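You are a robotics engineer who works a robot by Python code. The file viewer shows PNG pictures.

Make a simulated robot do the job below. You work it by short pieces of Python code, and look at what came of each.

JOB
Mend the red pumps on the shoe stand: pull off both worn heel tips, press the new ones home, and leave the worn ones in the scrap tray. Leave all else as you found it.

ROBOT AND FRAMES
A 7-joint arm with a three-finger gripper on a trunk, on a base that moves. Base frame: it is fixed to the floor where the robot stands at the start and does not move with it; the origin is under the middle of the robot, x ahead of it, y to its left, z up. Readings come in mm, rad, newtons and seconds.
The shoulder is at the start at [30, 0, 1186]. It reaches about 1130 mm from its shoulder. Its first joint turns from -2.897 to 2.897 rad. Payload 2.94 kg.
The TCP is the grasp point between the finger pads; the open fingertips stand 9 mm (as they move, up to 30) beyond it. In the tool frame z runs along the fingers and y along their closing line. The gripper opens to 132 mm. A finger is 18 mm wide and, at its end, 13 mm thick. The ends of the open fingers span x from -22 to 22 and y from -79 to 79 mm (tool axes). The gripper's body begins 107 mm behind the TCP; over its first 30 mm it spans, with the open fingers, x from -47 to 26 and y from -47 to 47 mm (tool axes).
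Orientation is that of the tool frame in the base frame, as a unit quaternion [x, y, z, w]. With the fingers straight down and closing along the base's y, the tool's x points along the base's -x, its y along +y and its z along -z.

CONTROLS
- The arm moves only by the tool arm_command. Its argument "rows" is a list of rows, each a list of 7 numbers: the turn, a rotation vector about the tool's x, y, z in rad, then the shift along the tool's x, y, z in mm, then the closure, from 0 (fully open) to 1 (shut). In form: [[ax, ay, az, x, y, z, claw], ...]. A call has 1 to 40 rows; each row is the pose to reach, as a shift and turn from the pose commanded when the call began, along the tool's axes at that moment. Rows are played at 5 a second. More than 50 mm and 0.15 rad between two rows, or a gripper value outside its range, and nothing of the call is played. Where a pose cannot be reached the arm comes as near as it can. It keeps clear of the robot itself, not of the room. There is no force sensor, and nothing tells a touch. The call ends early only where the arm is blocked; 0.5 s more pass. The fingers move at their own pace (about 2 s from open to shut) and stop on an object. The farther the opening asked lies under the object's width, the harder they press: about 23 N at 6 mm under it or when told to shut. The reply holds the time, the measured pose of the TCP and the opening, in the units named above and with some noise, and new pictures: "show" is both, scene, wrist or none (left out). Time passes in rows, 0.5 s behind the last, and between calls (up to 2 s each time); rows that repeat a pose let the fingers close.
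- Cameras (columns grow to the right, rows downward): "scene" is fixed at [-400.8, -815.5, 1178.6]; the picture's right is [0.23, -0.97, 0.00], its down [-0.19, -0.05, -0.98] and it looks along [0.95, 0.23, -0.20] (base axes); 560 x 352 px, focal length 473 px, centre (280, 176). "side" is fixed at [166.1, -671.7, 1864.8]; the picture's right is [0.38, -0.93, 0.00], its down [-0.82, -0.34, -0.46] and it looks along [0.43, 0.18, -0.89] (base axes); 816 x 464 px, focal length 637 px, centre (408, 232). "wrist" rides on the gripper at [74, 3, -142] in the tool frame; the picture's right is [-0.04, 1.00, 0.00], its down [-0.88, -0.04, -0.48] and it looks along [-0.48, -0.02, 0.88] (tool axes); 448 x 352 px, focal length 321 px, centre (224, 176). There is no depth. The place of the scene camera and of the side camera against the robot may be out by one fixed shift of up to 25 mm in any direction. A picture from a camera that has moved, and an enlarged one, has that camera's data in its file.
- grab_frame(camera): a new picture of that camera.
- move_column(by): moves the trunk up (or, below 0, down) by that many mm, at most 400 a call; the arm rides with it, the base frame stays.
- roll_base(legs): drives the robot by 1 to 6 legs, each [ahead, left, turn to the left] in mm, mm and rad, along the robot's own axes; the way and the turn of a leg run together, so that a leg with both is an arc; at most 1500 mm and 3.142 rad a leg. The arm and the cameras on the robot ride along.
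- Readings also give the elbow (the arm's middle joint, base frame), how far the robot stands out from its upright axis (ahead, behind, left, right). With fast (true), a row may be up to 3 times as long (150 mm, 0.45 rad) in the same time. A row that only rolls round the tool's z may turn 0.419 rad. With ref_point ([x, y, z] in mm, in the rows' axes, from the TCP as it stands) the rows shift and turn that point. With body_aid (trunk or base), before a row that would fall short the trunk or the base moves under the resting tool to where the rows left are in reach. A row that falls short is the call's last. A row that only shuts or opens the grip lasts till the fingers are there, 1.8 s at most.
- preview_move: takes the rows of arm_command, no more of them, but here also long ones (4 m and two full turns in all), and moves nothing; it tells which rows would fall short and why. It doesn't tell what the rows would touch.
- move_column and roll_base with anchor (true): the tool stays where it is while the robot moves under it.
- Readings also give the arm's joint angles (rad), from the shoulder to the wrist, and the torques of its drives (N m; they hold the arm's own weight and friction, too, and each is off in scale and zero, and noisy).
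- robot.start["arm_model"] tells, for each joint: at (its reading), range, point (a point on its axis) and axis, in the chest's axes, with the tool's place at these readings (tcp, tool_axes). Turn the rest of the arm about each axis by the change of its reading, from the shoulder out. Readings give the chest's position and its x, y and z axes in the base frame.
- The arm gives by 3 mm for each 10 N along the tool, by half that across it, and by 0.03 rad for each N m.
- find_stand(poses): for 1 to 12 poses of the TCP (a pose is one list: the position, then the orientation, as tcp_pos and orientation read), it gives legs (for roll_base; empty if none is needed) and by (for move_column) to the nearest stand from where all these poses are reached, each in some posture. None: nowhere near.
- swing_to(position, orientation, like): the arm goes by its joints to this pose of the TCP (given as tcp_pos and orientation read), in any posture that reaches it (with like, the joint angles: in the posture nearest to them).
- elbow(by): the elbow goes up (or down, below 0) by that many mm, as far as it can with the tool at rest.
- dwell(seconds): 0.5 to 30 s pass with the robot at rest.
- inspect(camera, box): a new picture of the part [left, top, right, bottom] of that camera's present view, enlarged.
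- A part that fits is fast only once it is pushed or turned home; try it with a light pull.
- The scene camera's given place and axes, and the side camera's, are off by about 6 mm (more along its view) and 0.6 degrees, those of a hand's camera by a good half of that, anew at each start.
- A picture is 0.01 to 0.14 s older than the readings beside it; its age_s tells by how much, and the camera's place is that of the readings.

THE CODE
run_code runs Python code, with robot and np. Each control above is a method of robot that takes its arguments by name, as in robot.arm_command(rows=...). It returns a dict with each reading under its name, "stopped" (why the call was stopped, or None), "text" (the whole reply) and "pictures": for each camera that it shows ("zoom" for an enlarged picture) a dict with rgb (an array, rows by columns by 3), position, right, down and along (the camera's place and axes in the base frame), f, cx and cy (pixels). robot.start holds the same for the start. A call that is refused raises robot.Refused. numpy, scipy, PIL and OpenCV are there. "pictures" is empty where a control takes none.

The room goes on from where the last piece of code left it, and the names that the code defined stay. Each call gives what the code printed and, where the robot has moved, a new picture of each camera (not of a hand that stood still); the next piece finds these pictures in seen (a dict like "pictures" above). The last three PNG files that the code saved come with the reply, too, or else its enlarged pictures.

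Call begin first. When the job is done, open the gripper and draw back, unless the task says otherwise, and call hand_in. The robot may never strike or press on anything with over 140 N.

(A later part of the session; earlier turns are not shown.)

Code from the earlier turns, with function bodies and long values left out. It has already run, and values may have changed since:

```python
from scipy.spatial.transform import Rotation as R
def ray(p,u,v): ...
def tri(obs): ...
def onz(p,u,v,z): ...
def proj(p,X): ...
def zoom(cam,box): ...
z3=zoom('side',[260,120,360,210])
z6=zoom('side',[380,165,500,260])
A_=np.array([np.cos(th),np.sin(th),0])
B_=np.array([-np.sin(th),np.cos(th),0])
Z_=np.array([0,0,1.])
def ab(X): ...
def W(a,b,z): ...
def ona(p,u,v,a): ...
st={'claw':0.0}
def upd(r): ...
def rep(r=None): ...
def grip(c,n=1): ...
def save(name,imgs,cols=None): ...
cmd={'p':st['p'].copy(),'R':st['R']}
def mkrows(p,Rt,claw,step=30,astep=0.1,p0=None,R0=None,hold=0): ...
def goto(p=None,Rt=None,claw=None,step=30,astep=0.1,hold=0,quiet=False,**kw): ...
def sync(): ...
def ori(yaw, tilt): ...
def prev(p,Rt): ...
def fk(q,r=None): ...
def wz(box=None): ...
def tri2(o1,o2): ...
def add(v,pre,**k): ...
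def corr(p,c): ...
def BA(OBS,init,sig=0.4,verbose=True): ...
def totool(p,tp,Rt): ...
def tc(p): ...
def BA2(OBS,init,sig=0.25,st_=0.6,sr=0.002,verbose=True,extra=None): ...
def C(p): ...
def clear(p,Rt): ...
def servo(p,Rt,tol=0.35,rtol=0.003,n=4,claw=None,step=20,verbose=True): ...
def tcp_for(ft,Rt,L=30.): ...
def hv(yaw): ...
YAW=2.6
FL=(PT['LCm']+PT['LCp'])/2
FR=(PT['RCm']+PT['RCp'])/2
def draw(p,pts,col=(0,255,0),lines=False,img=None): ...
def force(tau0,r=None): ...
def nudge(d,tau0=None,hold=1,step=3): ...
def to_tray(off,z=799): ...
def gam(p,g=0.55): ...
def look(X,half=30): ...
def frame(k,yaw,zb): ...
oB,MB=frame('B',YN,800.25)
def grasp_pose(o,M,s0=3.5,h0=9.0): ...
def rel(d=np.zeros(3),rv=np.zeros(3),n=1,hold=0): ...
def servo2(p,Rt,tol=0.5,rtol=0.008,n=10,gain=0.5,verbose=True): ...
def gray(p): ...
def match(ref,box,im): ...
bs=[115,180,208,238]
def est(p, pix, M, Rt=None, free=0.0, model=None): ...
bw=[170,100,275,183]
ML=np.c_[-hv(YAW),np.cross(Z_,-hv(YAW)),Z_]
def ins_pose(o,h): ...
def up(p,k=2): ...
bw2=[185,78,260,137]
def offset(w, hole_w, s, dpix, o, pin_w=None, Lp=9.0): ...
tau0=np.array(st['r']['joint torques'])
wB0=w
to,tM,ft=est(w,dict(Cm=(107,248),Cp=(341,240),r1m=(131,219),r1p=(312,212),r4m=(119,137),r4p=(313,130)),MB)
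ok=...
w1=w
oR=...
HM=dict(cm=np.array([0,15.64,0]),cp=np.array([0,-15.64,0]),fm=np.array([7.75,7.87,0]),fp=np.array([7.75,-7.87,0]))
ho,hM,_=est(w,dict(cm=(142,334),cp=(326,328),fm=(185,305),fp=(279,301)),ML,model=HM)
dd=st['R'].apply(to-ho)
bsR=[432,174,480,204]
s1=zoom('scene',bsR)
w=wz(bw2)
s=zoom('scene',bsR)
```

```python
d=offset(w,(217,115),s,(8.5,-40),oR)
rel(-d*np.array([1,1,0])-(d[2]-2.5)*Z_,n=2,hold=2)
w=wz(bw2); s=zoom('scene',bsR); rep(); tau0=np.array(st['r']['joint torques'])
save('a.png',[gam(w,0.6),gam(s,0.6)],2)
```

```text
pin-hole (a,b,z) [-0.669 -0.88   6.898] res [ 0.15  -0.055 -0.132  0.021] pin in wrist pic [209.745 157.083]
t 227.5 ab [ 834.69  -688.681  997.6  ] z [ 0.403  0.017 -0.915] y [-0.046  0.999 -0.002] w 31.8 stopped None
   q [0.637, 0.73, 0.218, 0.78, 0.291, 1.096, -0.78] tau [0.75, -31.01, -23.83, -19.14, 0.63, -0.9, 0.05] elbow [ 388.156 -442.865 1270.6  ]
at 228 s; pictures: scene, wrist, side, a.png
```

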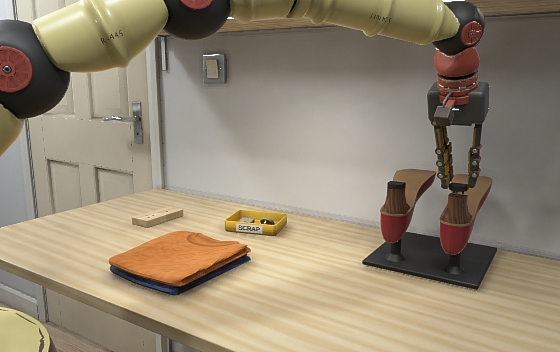

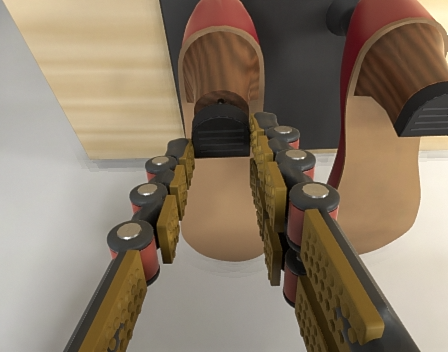

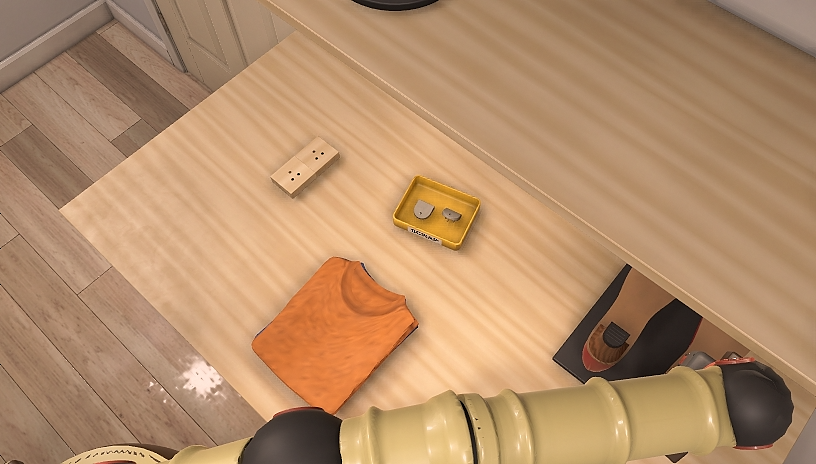

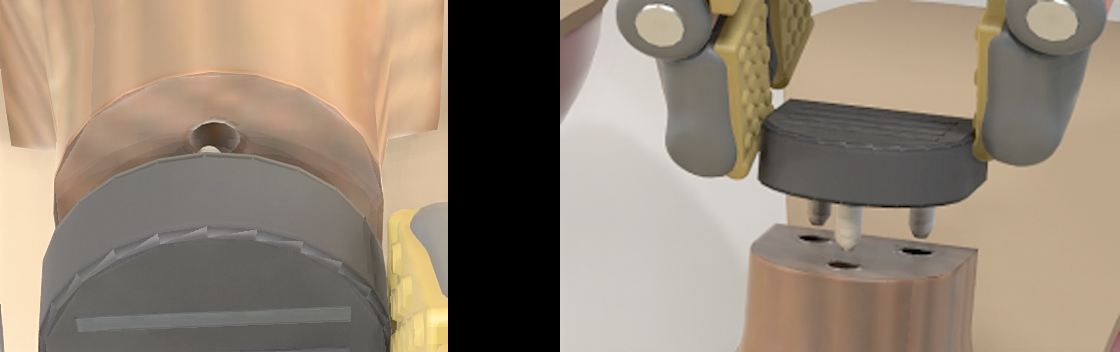

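```python
d=offset(w,(214,139),s,(5,-14.5),oR)
ims=[]; wB1=wz(bw)
for dd in (-d*np.array([1,1,0])-1.5*Z_,-2*Z_,-2*Z_):
    rel(dd,hold=2); w=wz(bw); s=zoom('scene',bsR); ims+=[gam(w,0.6),gam(s,0.6)]
    f=force(tau0); print(ab(st['p']),st['r']['width'],f,match(wB1,[110,60,335,260],w))
    if abs(f[2])>5: break
save('a.png',ims,2)
```

```text
pin-hole (a,b,z) [ 0.106 -0.503  2.452] res [ 0.09  -0.034 -0.081  0.013] pin in wrist pic [209.745 157.083]
[ 834.082 -685.802  998.   ] 31.8 [-0.515  0.245  0.173] (array([-0.179,  0.022], dtype=float32), 0.9950568675994873)
[ 834.412 -688.254  993.2  ] 31.8 [-2.03   3.479  0.053] (array([-0.396,  1.095], dtype=float32), 0.9693763852119446)
[ 834.58  -687.864  994.5  ] 31.8 [-4.144  2.996 -1.271] (array([0.165, 1.228], dtype=float32), 0.9663497805595398)
at 230 s; pictures: scene, wrist, side, a.png
```

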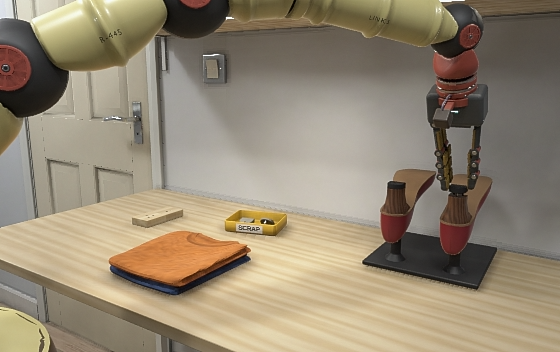

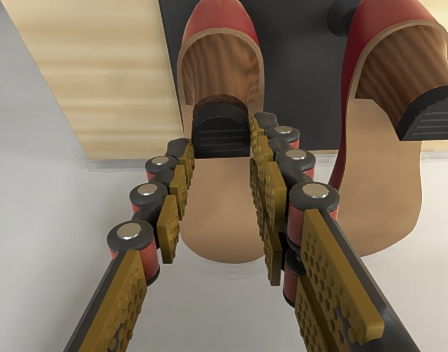

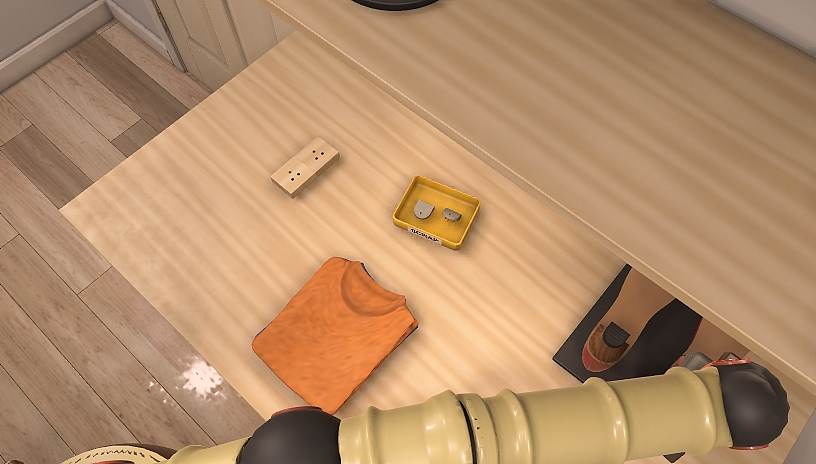

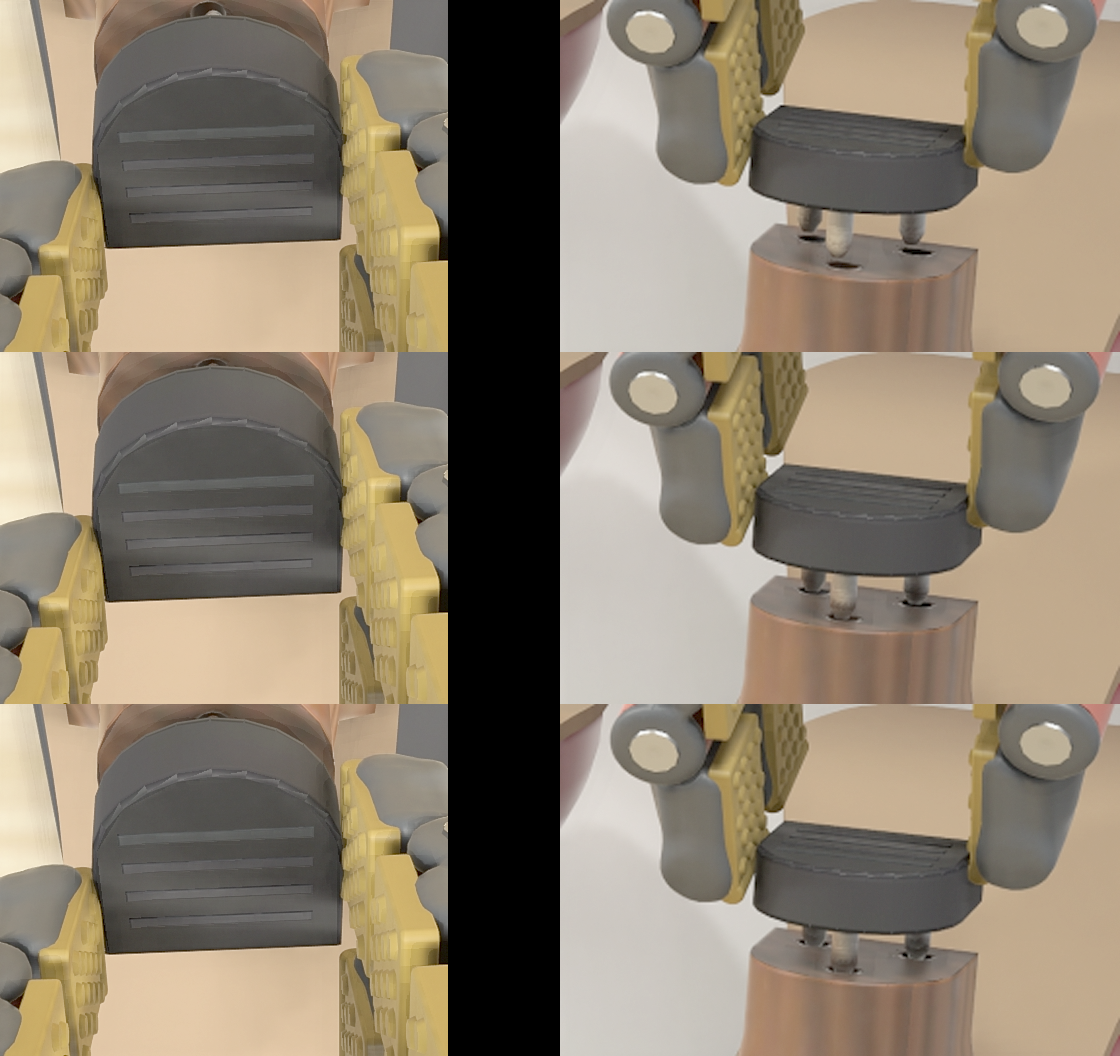

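```python
ims=[]; wB1=w
for k,dz in enumerate((2,3,3,3,3,3,3)):
    rel(-dz*Z_+(0.6*A_-0.5*B_ if k==0 else 0),hold=2); w=wz(bw); s=zoom('scene',bsR); ims+=[gam(s,0.6)]
    f=force(tau0); m=match(wB1,[110,60,335,260],w); print(ab(st['p']),st['r']['width'],f,m)
    if abs(f[2])>21 or np.abs(m[0]).max()>5: break
save('a.png',ims[-4:],2); save('b.png',[gam(w,0.6)])
```

```text
[ 834.896 -687.846  994.4  ] 31.8 [-3.387  2.095 -3.092] (array([0.032, 0.03 ], dtype=float32), 0.9983134865760803)
[ 834.321 -687.214  991.6  ] 31.8 [-4.058  2.55  -5.469] (array([0.012, 0.037], dtype=float32), 0.9978904724121094)
[ 834.485 -688.978  992.5  ] 31.8 [-4.38   2.416 -7.607] (array([-0.005,  0.049], dtype=float32), 0.9970905780792236)
[ 833.93  -688.123  991.1  ] 31.8 [ -4.917   2.589 -10.263] (array([-0.001,  0.053], dtype=float32), 0.9966827630996704)
[ 834.228 -687.25   990.1  ] 31.8 [ -5.014   2.267 -12.615] (array([0.051, 0.061], dtype=float32), 0.9961736798286438)
[ 834.597 -688.718  987.   ] 31.8 [ -6.179   3.165 -11.616] (array([-0.315, -0.244], dtype=float32), 0.9765360951423645)
[ 834.69  -688.681  986.8  ] 31.8 [ -5.898   2.247 -14.744] (array([ 1.024, -0.724], dtype=float32), 0.9645631909370422)
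at 235 s; pictures: scene, wrist, side, a.png, b.png
```

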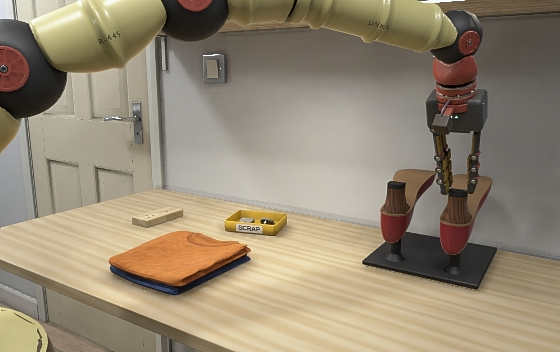

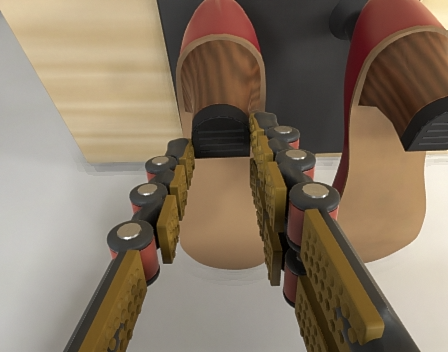

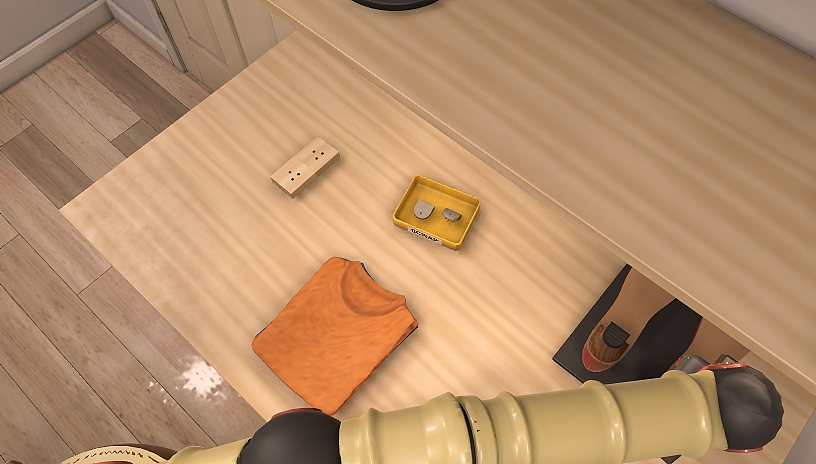

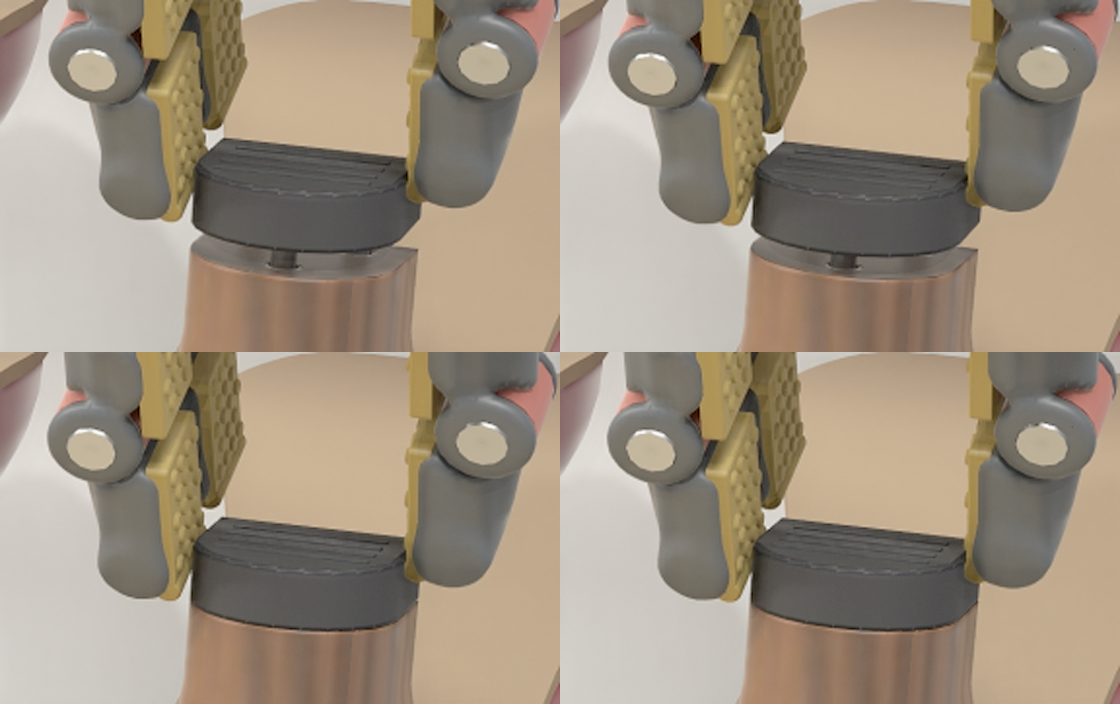

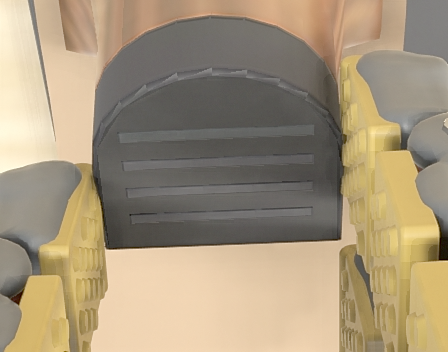

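```python
ims=[]
rel(-8*Z_+0.7*A_,n=3,hold=4); s=zoom('scene',bsR); ims.append(gam(s,0.6)); print(ab(st['p']),force(tau0)); sref=s
tot=0
for d in (8,6,3,2,2,1.5,1.5,1.5):
    rel(d*Z_,n=2,hold=1); tot+=d; f=force(tau0); s=zoom('scene',bsR); print(d,ab(st['p']),f,match(sref,[210,175,380,285],s))
    if f[2]>2.8: break
ims.append(gam(s,0.6))
save('a.png',ims,2)
```

```text
[ 833.913 -686.73   985.5  ] [ -8.163   4.56  -24.098]
8 [ 834.136 -686.749  985.5  ] [ -4.179   3.069 -14.981] (array([ 0.402, -0.06 ], dtype=float32), 0.9914412498474121)
6 [ 834.266 -686.805  985.6  ] [-2.265  2.6   -7.826] (array([ 0.642, -0.019], dtype=float32), 0.9891902208328247)
3 [ 834.303 -686.898  985.6  ] [-1.787  2.52  -4.378] (array([ 0.769, -0.037], dtype=float32), 0.9881709814071655)
2 [ 834.396 -686.861  985.6  ] [-1.082  2.689 -2.031] (array([ 0.871, -0.051], dtype=float32), 0.9878484010696411)
2 [ 834.396 -686.861  985.6  ] [-3.568  2.195 -0.503] (array([ 1.122, -0.085], dtype=float32), 0.9863705635070801)
1.5 [ 834.433 -686.954  985.6  ] [0.535 0.569 2.63 ] (array([ 1.412, -0.144], dtype=float32), 0.9808434247970581)
1.5 [ 834.526 -686.917  985.7  ] [2.343 0.666 5.957] (array([ 2.044, -0.169], dtype=float32), 0.9676499962806702)
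at 241 s; pictures: scene, wrist, side, a.png
```

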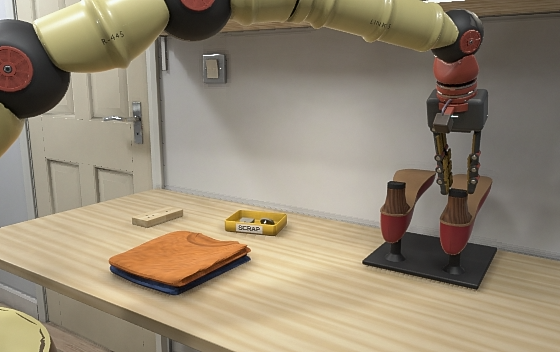

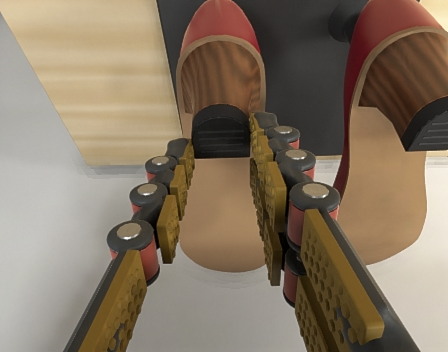

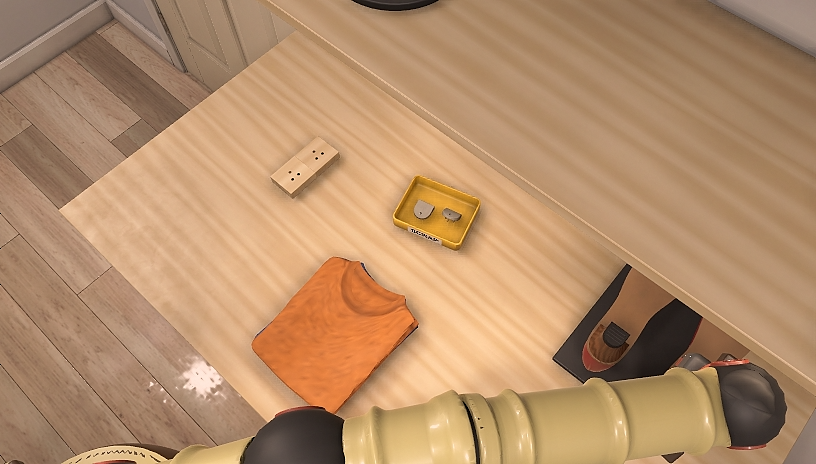

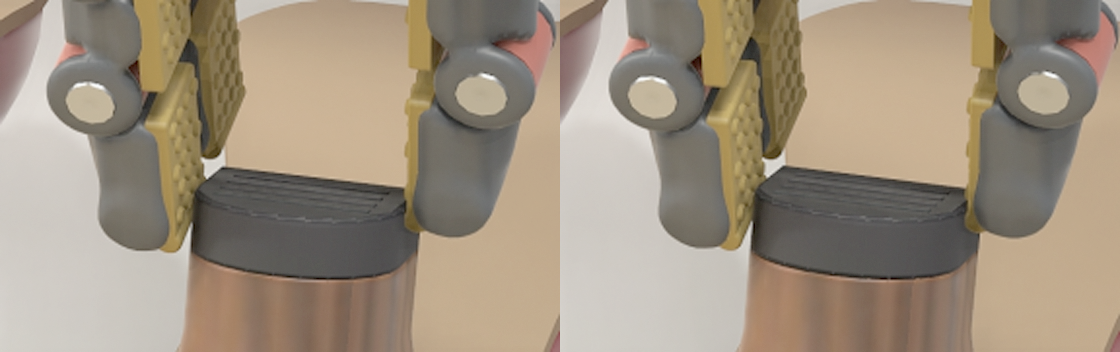

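```python
rel(-20*Z_,n=5,hold=2); print(force(tau0))
rel(16*Z_,n=4,hold=1); print(force(tau0))
r=grip(0.62,2); print(r['width'],ab(st['p']))
rel(8*Z_-10*hv(YAW),n=2); rel(15*Z_-70*hv(YAW),n=4,hold=1); sync()
goto(W(720,-600,1030),ori(0,35),claw=0.0,quiet=True)
P=(W(775,-465,995),ori(-60,55)); print(clear(*P),prev(*P))
goto(W(740,-500,1030),ori(-35,45),quiet=True)
goto(*P,hold=2)
a=look(FL-15*A_+3*Z_,half=30); b=look(FR-15*A_+3*Z_,half=28)
s1=zoom('scene',[372,172,420,202]); s2=zoom('scene',[434,178,482,208])
save('a.png',[gam(a,0.6),gam(b,0.6),gam(s1,0.6),gam(s2,0.6)],2)
```

```text
[ -1.597   1.916 -17.519]
[1.265 0.142 0.32 ]
50.0 [ 833.783 -687.213  985.7  ]
120.7 every row is in reach
t 253.5 ab [ 775.72  -464.498  993.4  ] z [ 0.411 -0.711 -0.57 ] y [ 0.864  0.503 -0.004] w 131.6 stopped None
   q [0.077, -0.077, 1.004, 1.201, -1.237, 0.796, 1.799] tau [0.83, -19.37, -23.0, -17.6, -0.97, 0.12, 0.06] elbow [ 286.966 -245.923 1330.7  ]
   err [ 0.72   0.502 -1.6  ] rot [-0.005  0.002  0.003]
at 254 s; pictures: scene, wrist, side, a.png
```

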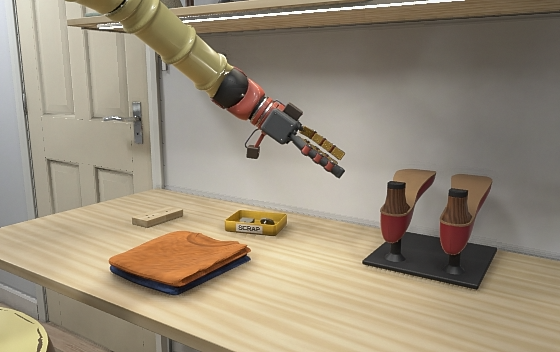

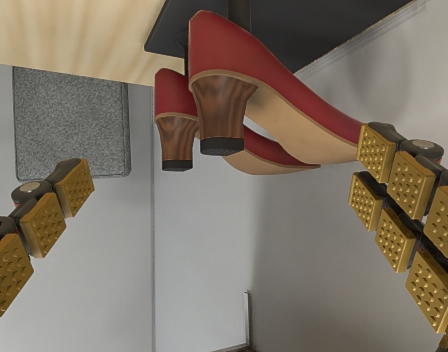

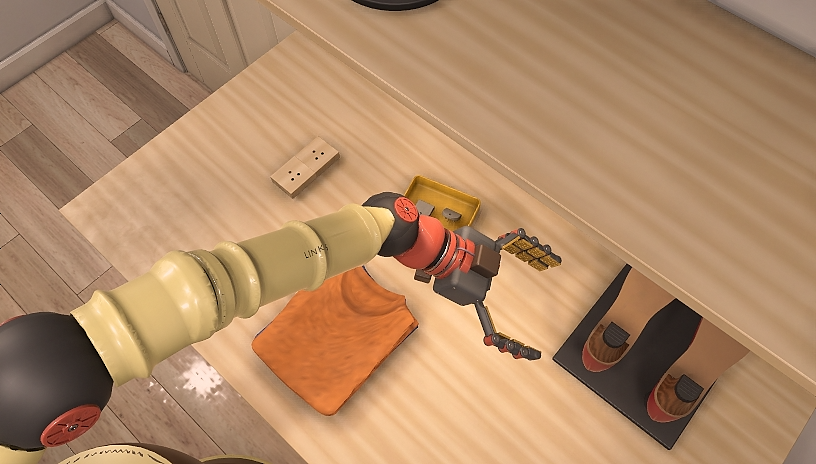

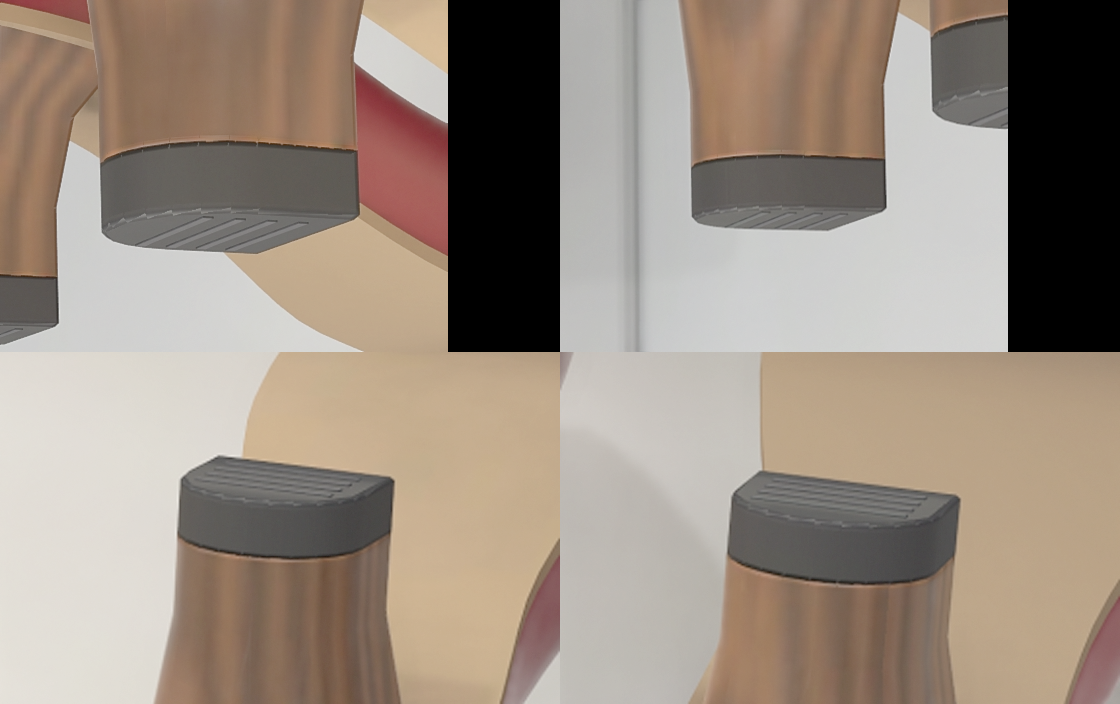

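```python
goto(W(680,-450,1060),ori(-30,35),quiet=True)
goto(W(520,-420,1100),ori(-15,10),hold=2)
r=upd(robot.dwell(seconds=3))
e1=zoom('side',[380,165,500,260]); e2=zoom('side',[260,120,360,210]); e3=zoom('scene',[350,150,510,300]); e4=zoom('scene',[210,195,300,250])
save('a.png',[z6,e1,z3,e2],2); save('b.png',[e3,e4],2)
```

```text
t 257.7 ab [ 518.478 -421.463 1098.6  ] z [ 0.168 -0.046 -0.985] y [ 0.257  0.966 -0.001] w 131.6 stopped None
   q [0.445, -0.311, 0.435, 1.726, 0.035, 1.117, -0.199] tau [0.78, -9.73, -16.2, -17.51, 0.34, -0.51, 0.02] elbow [ 103.957 -228.237 1436.3  ]
   err [-1.522 -1.463 -1.4  ] rot [-0.001 -0.001  0.001]
at 261 s; pictures: scene, wrist, side, a.png, b.png
```

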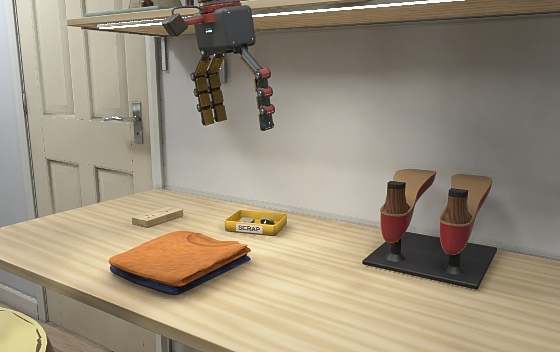

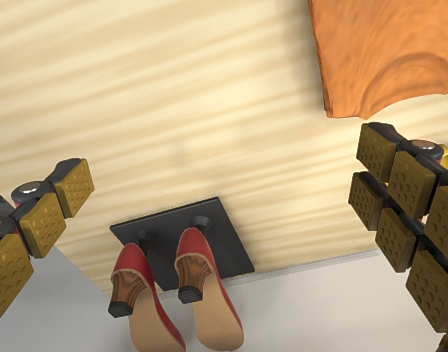

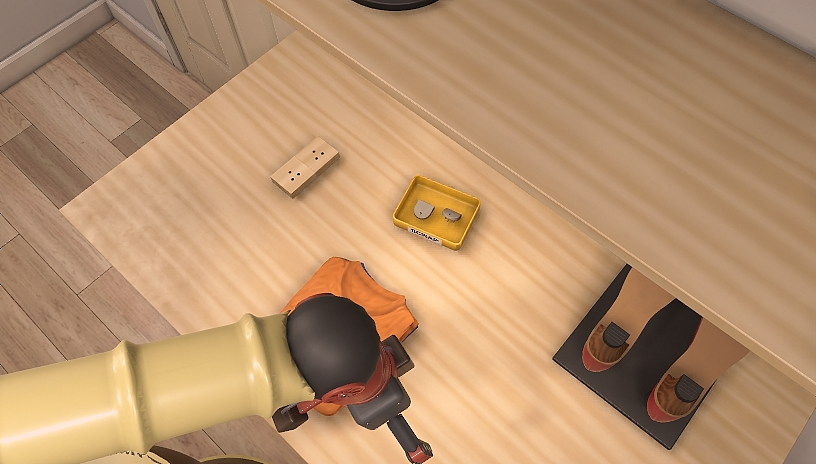

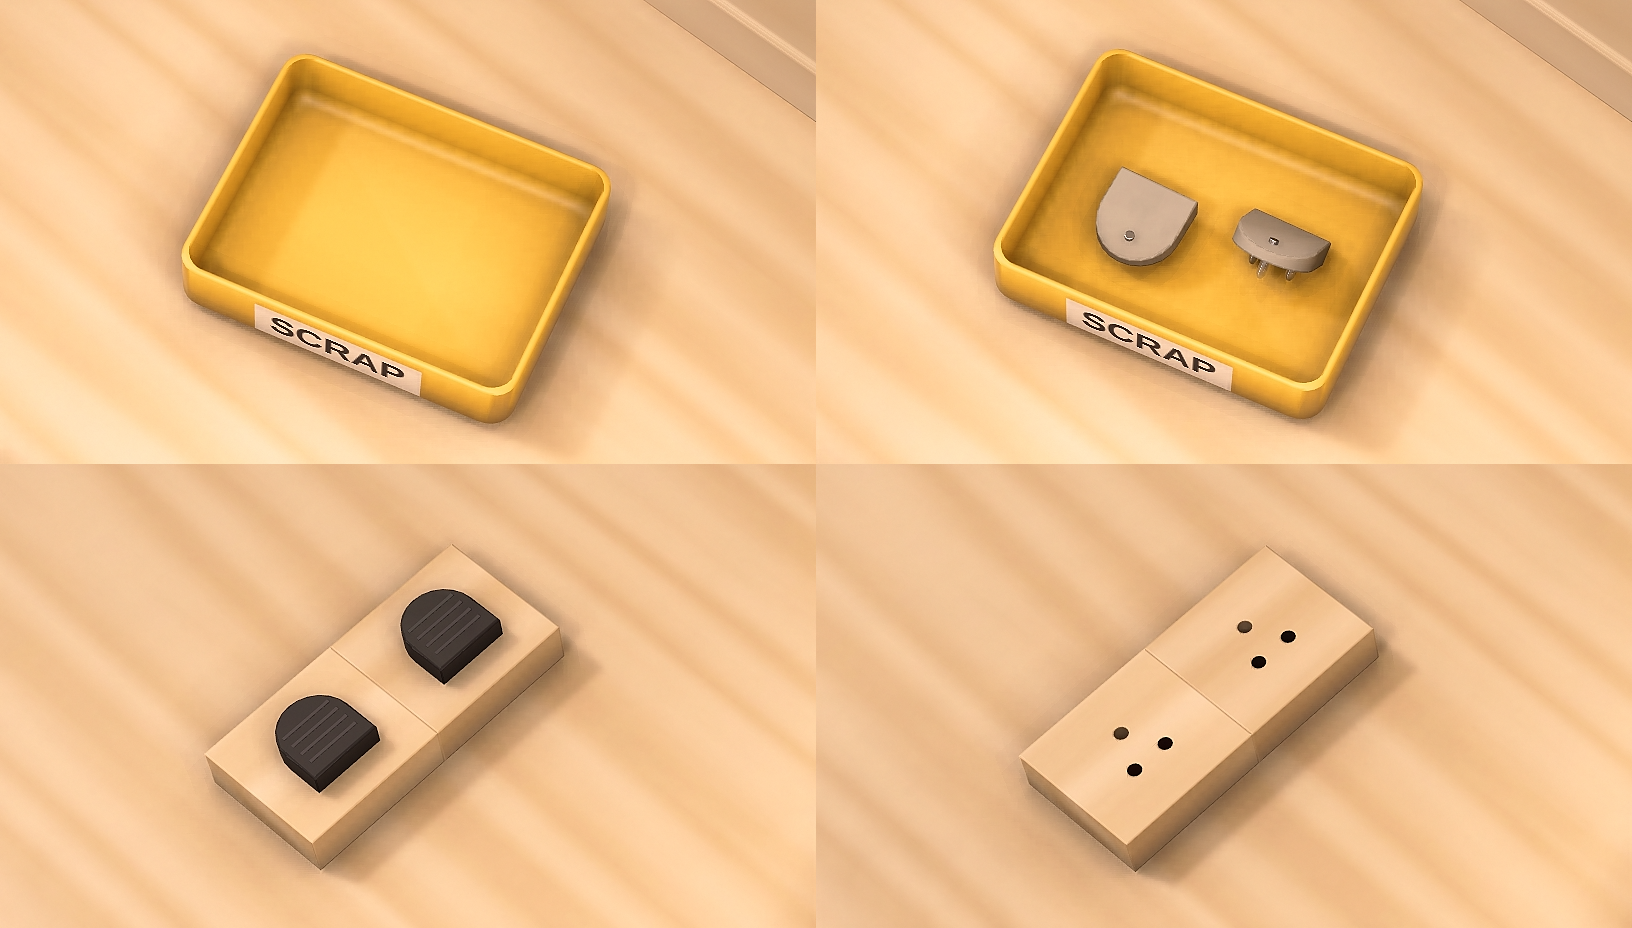

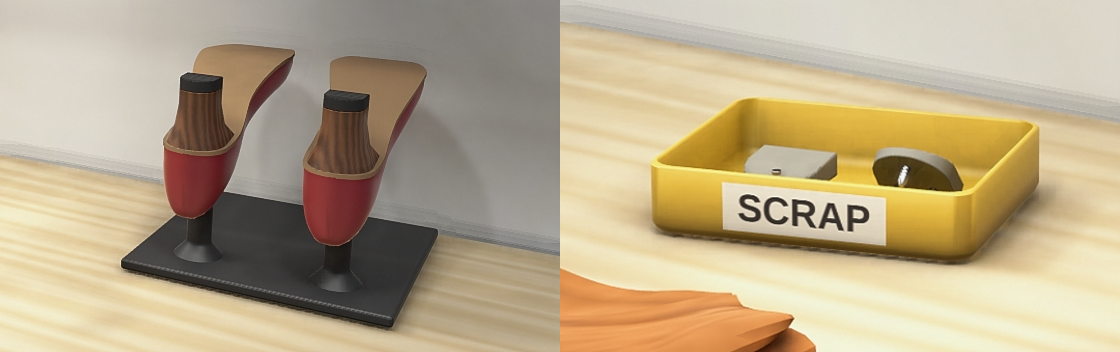

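Request:
hand_in()

```text
Handed in.
```

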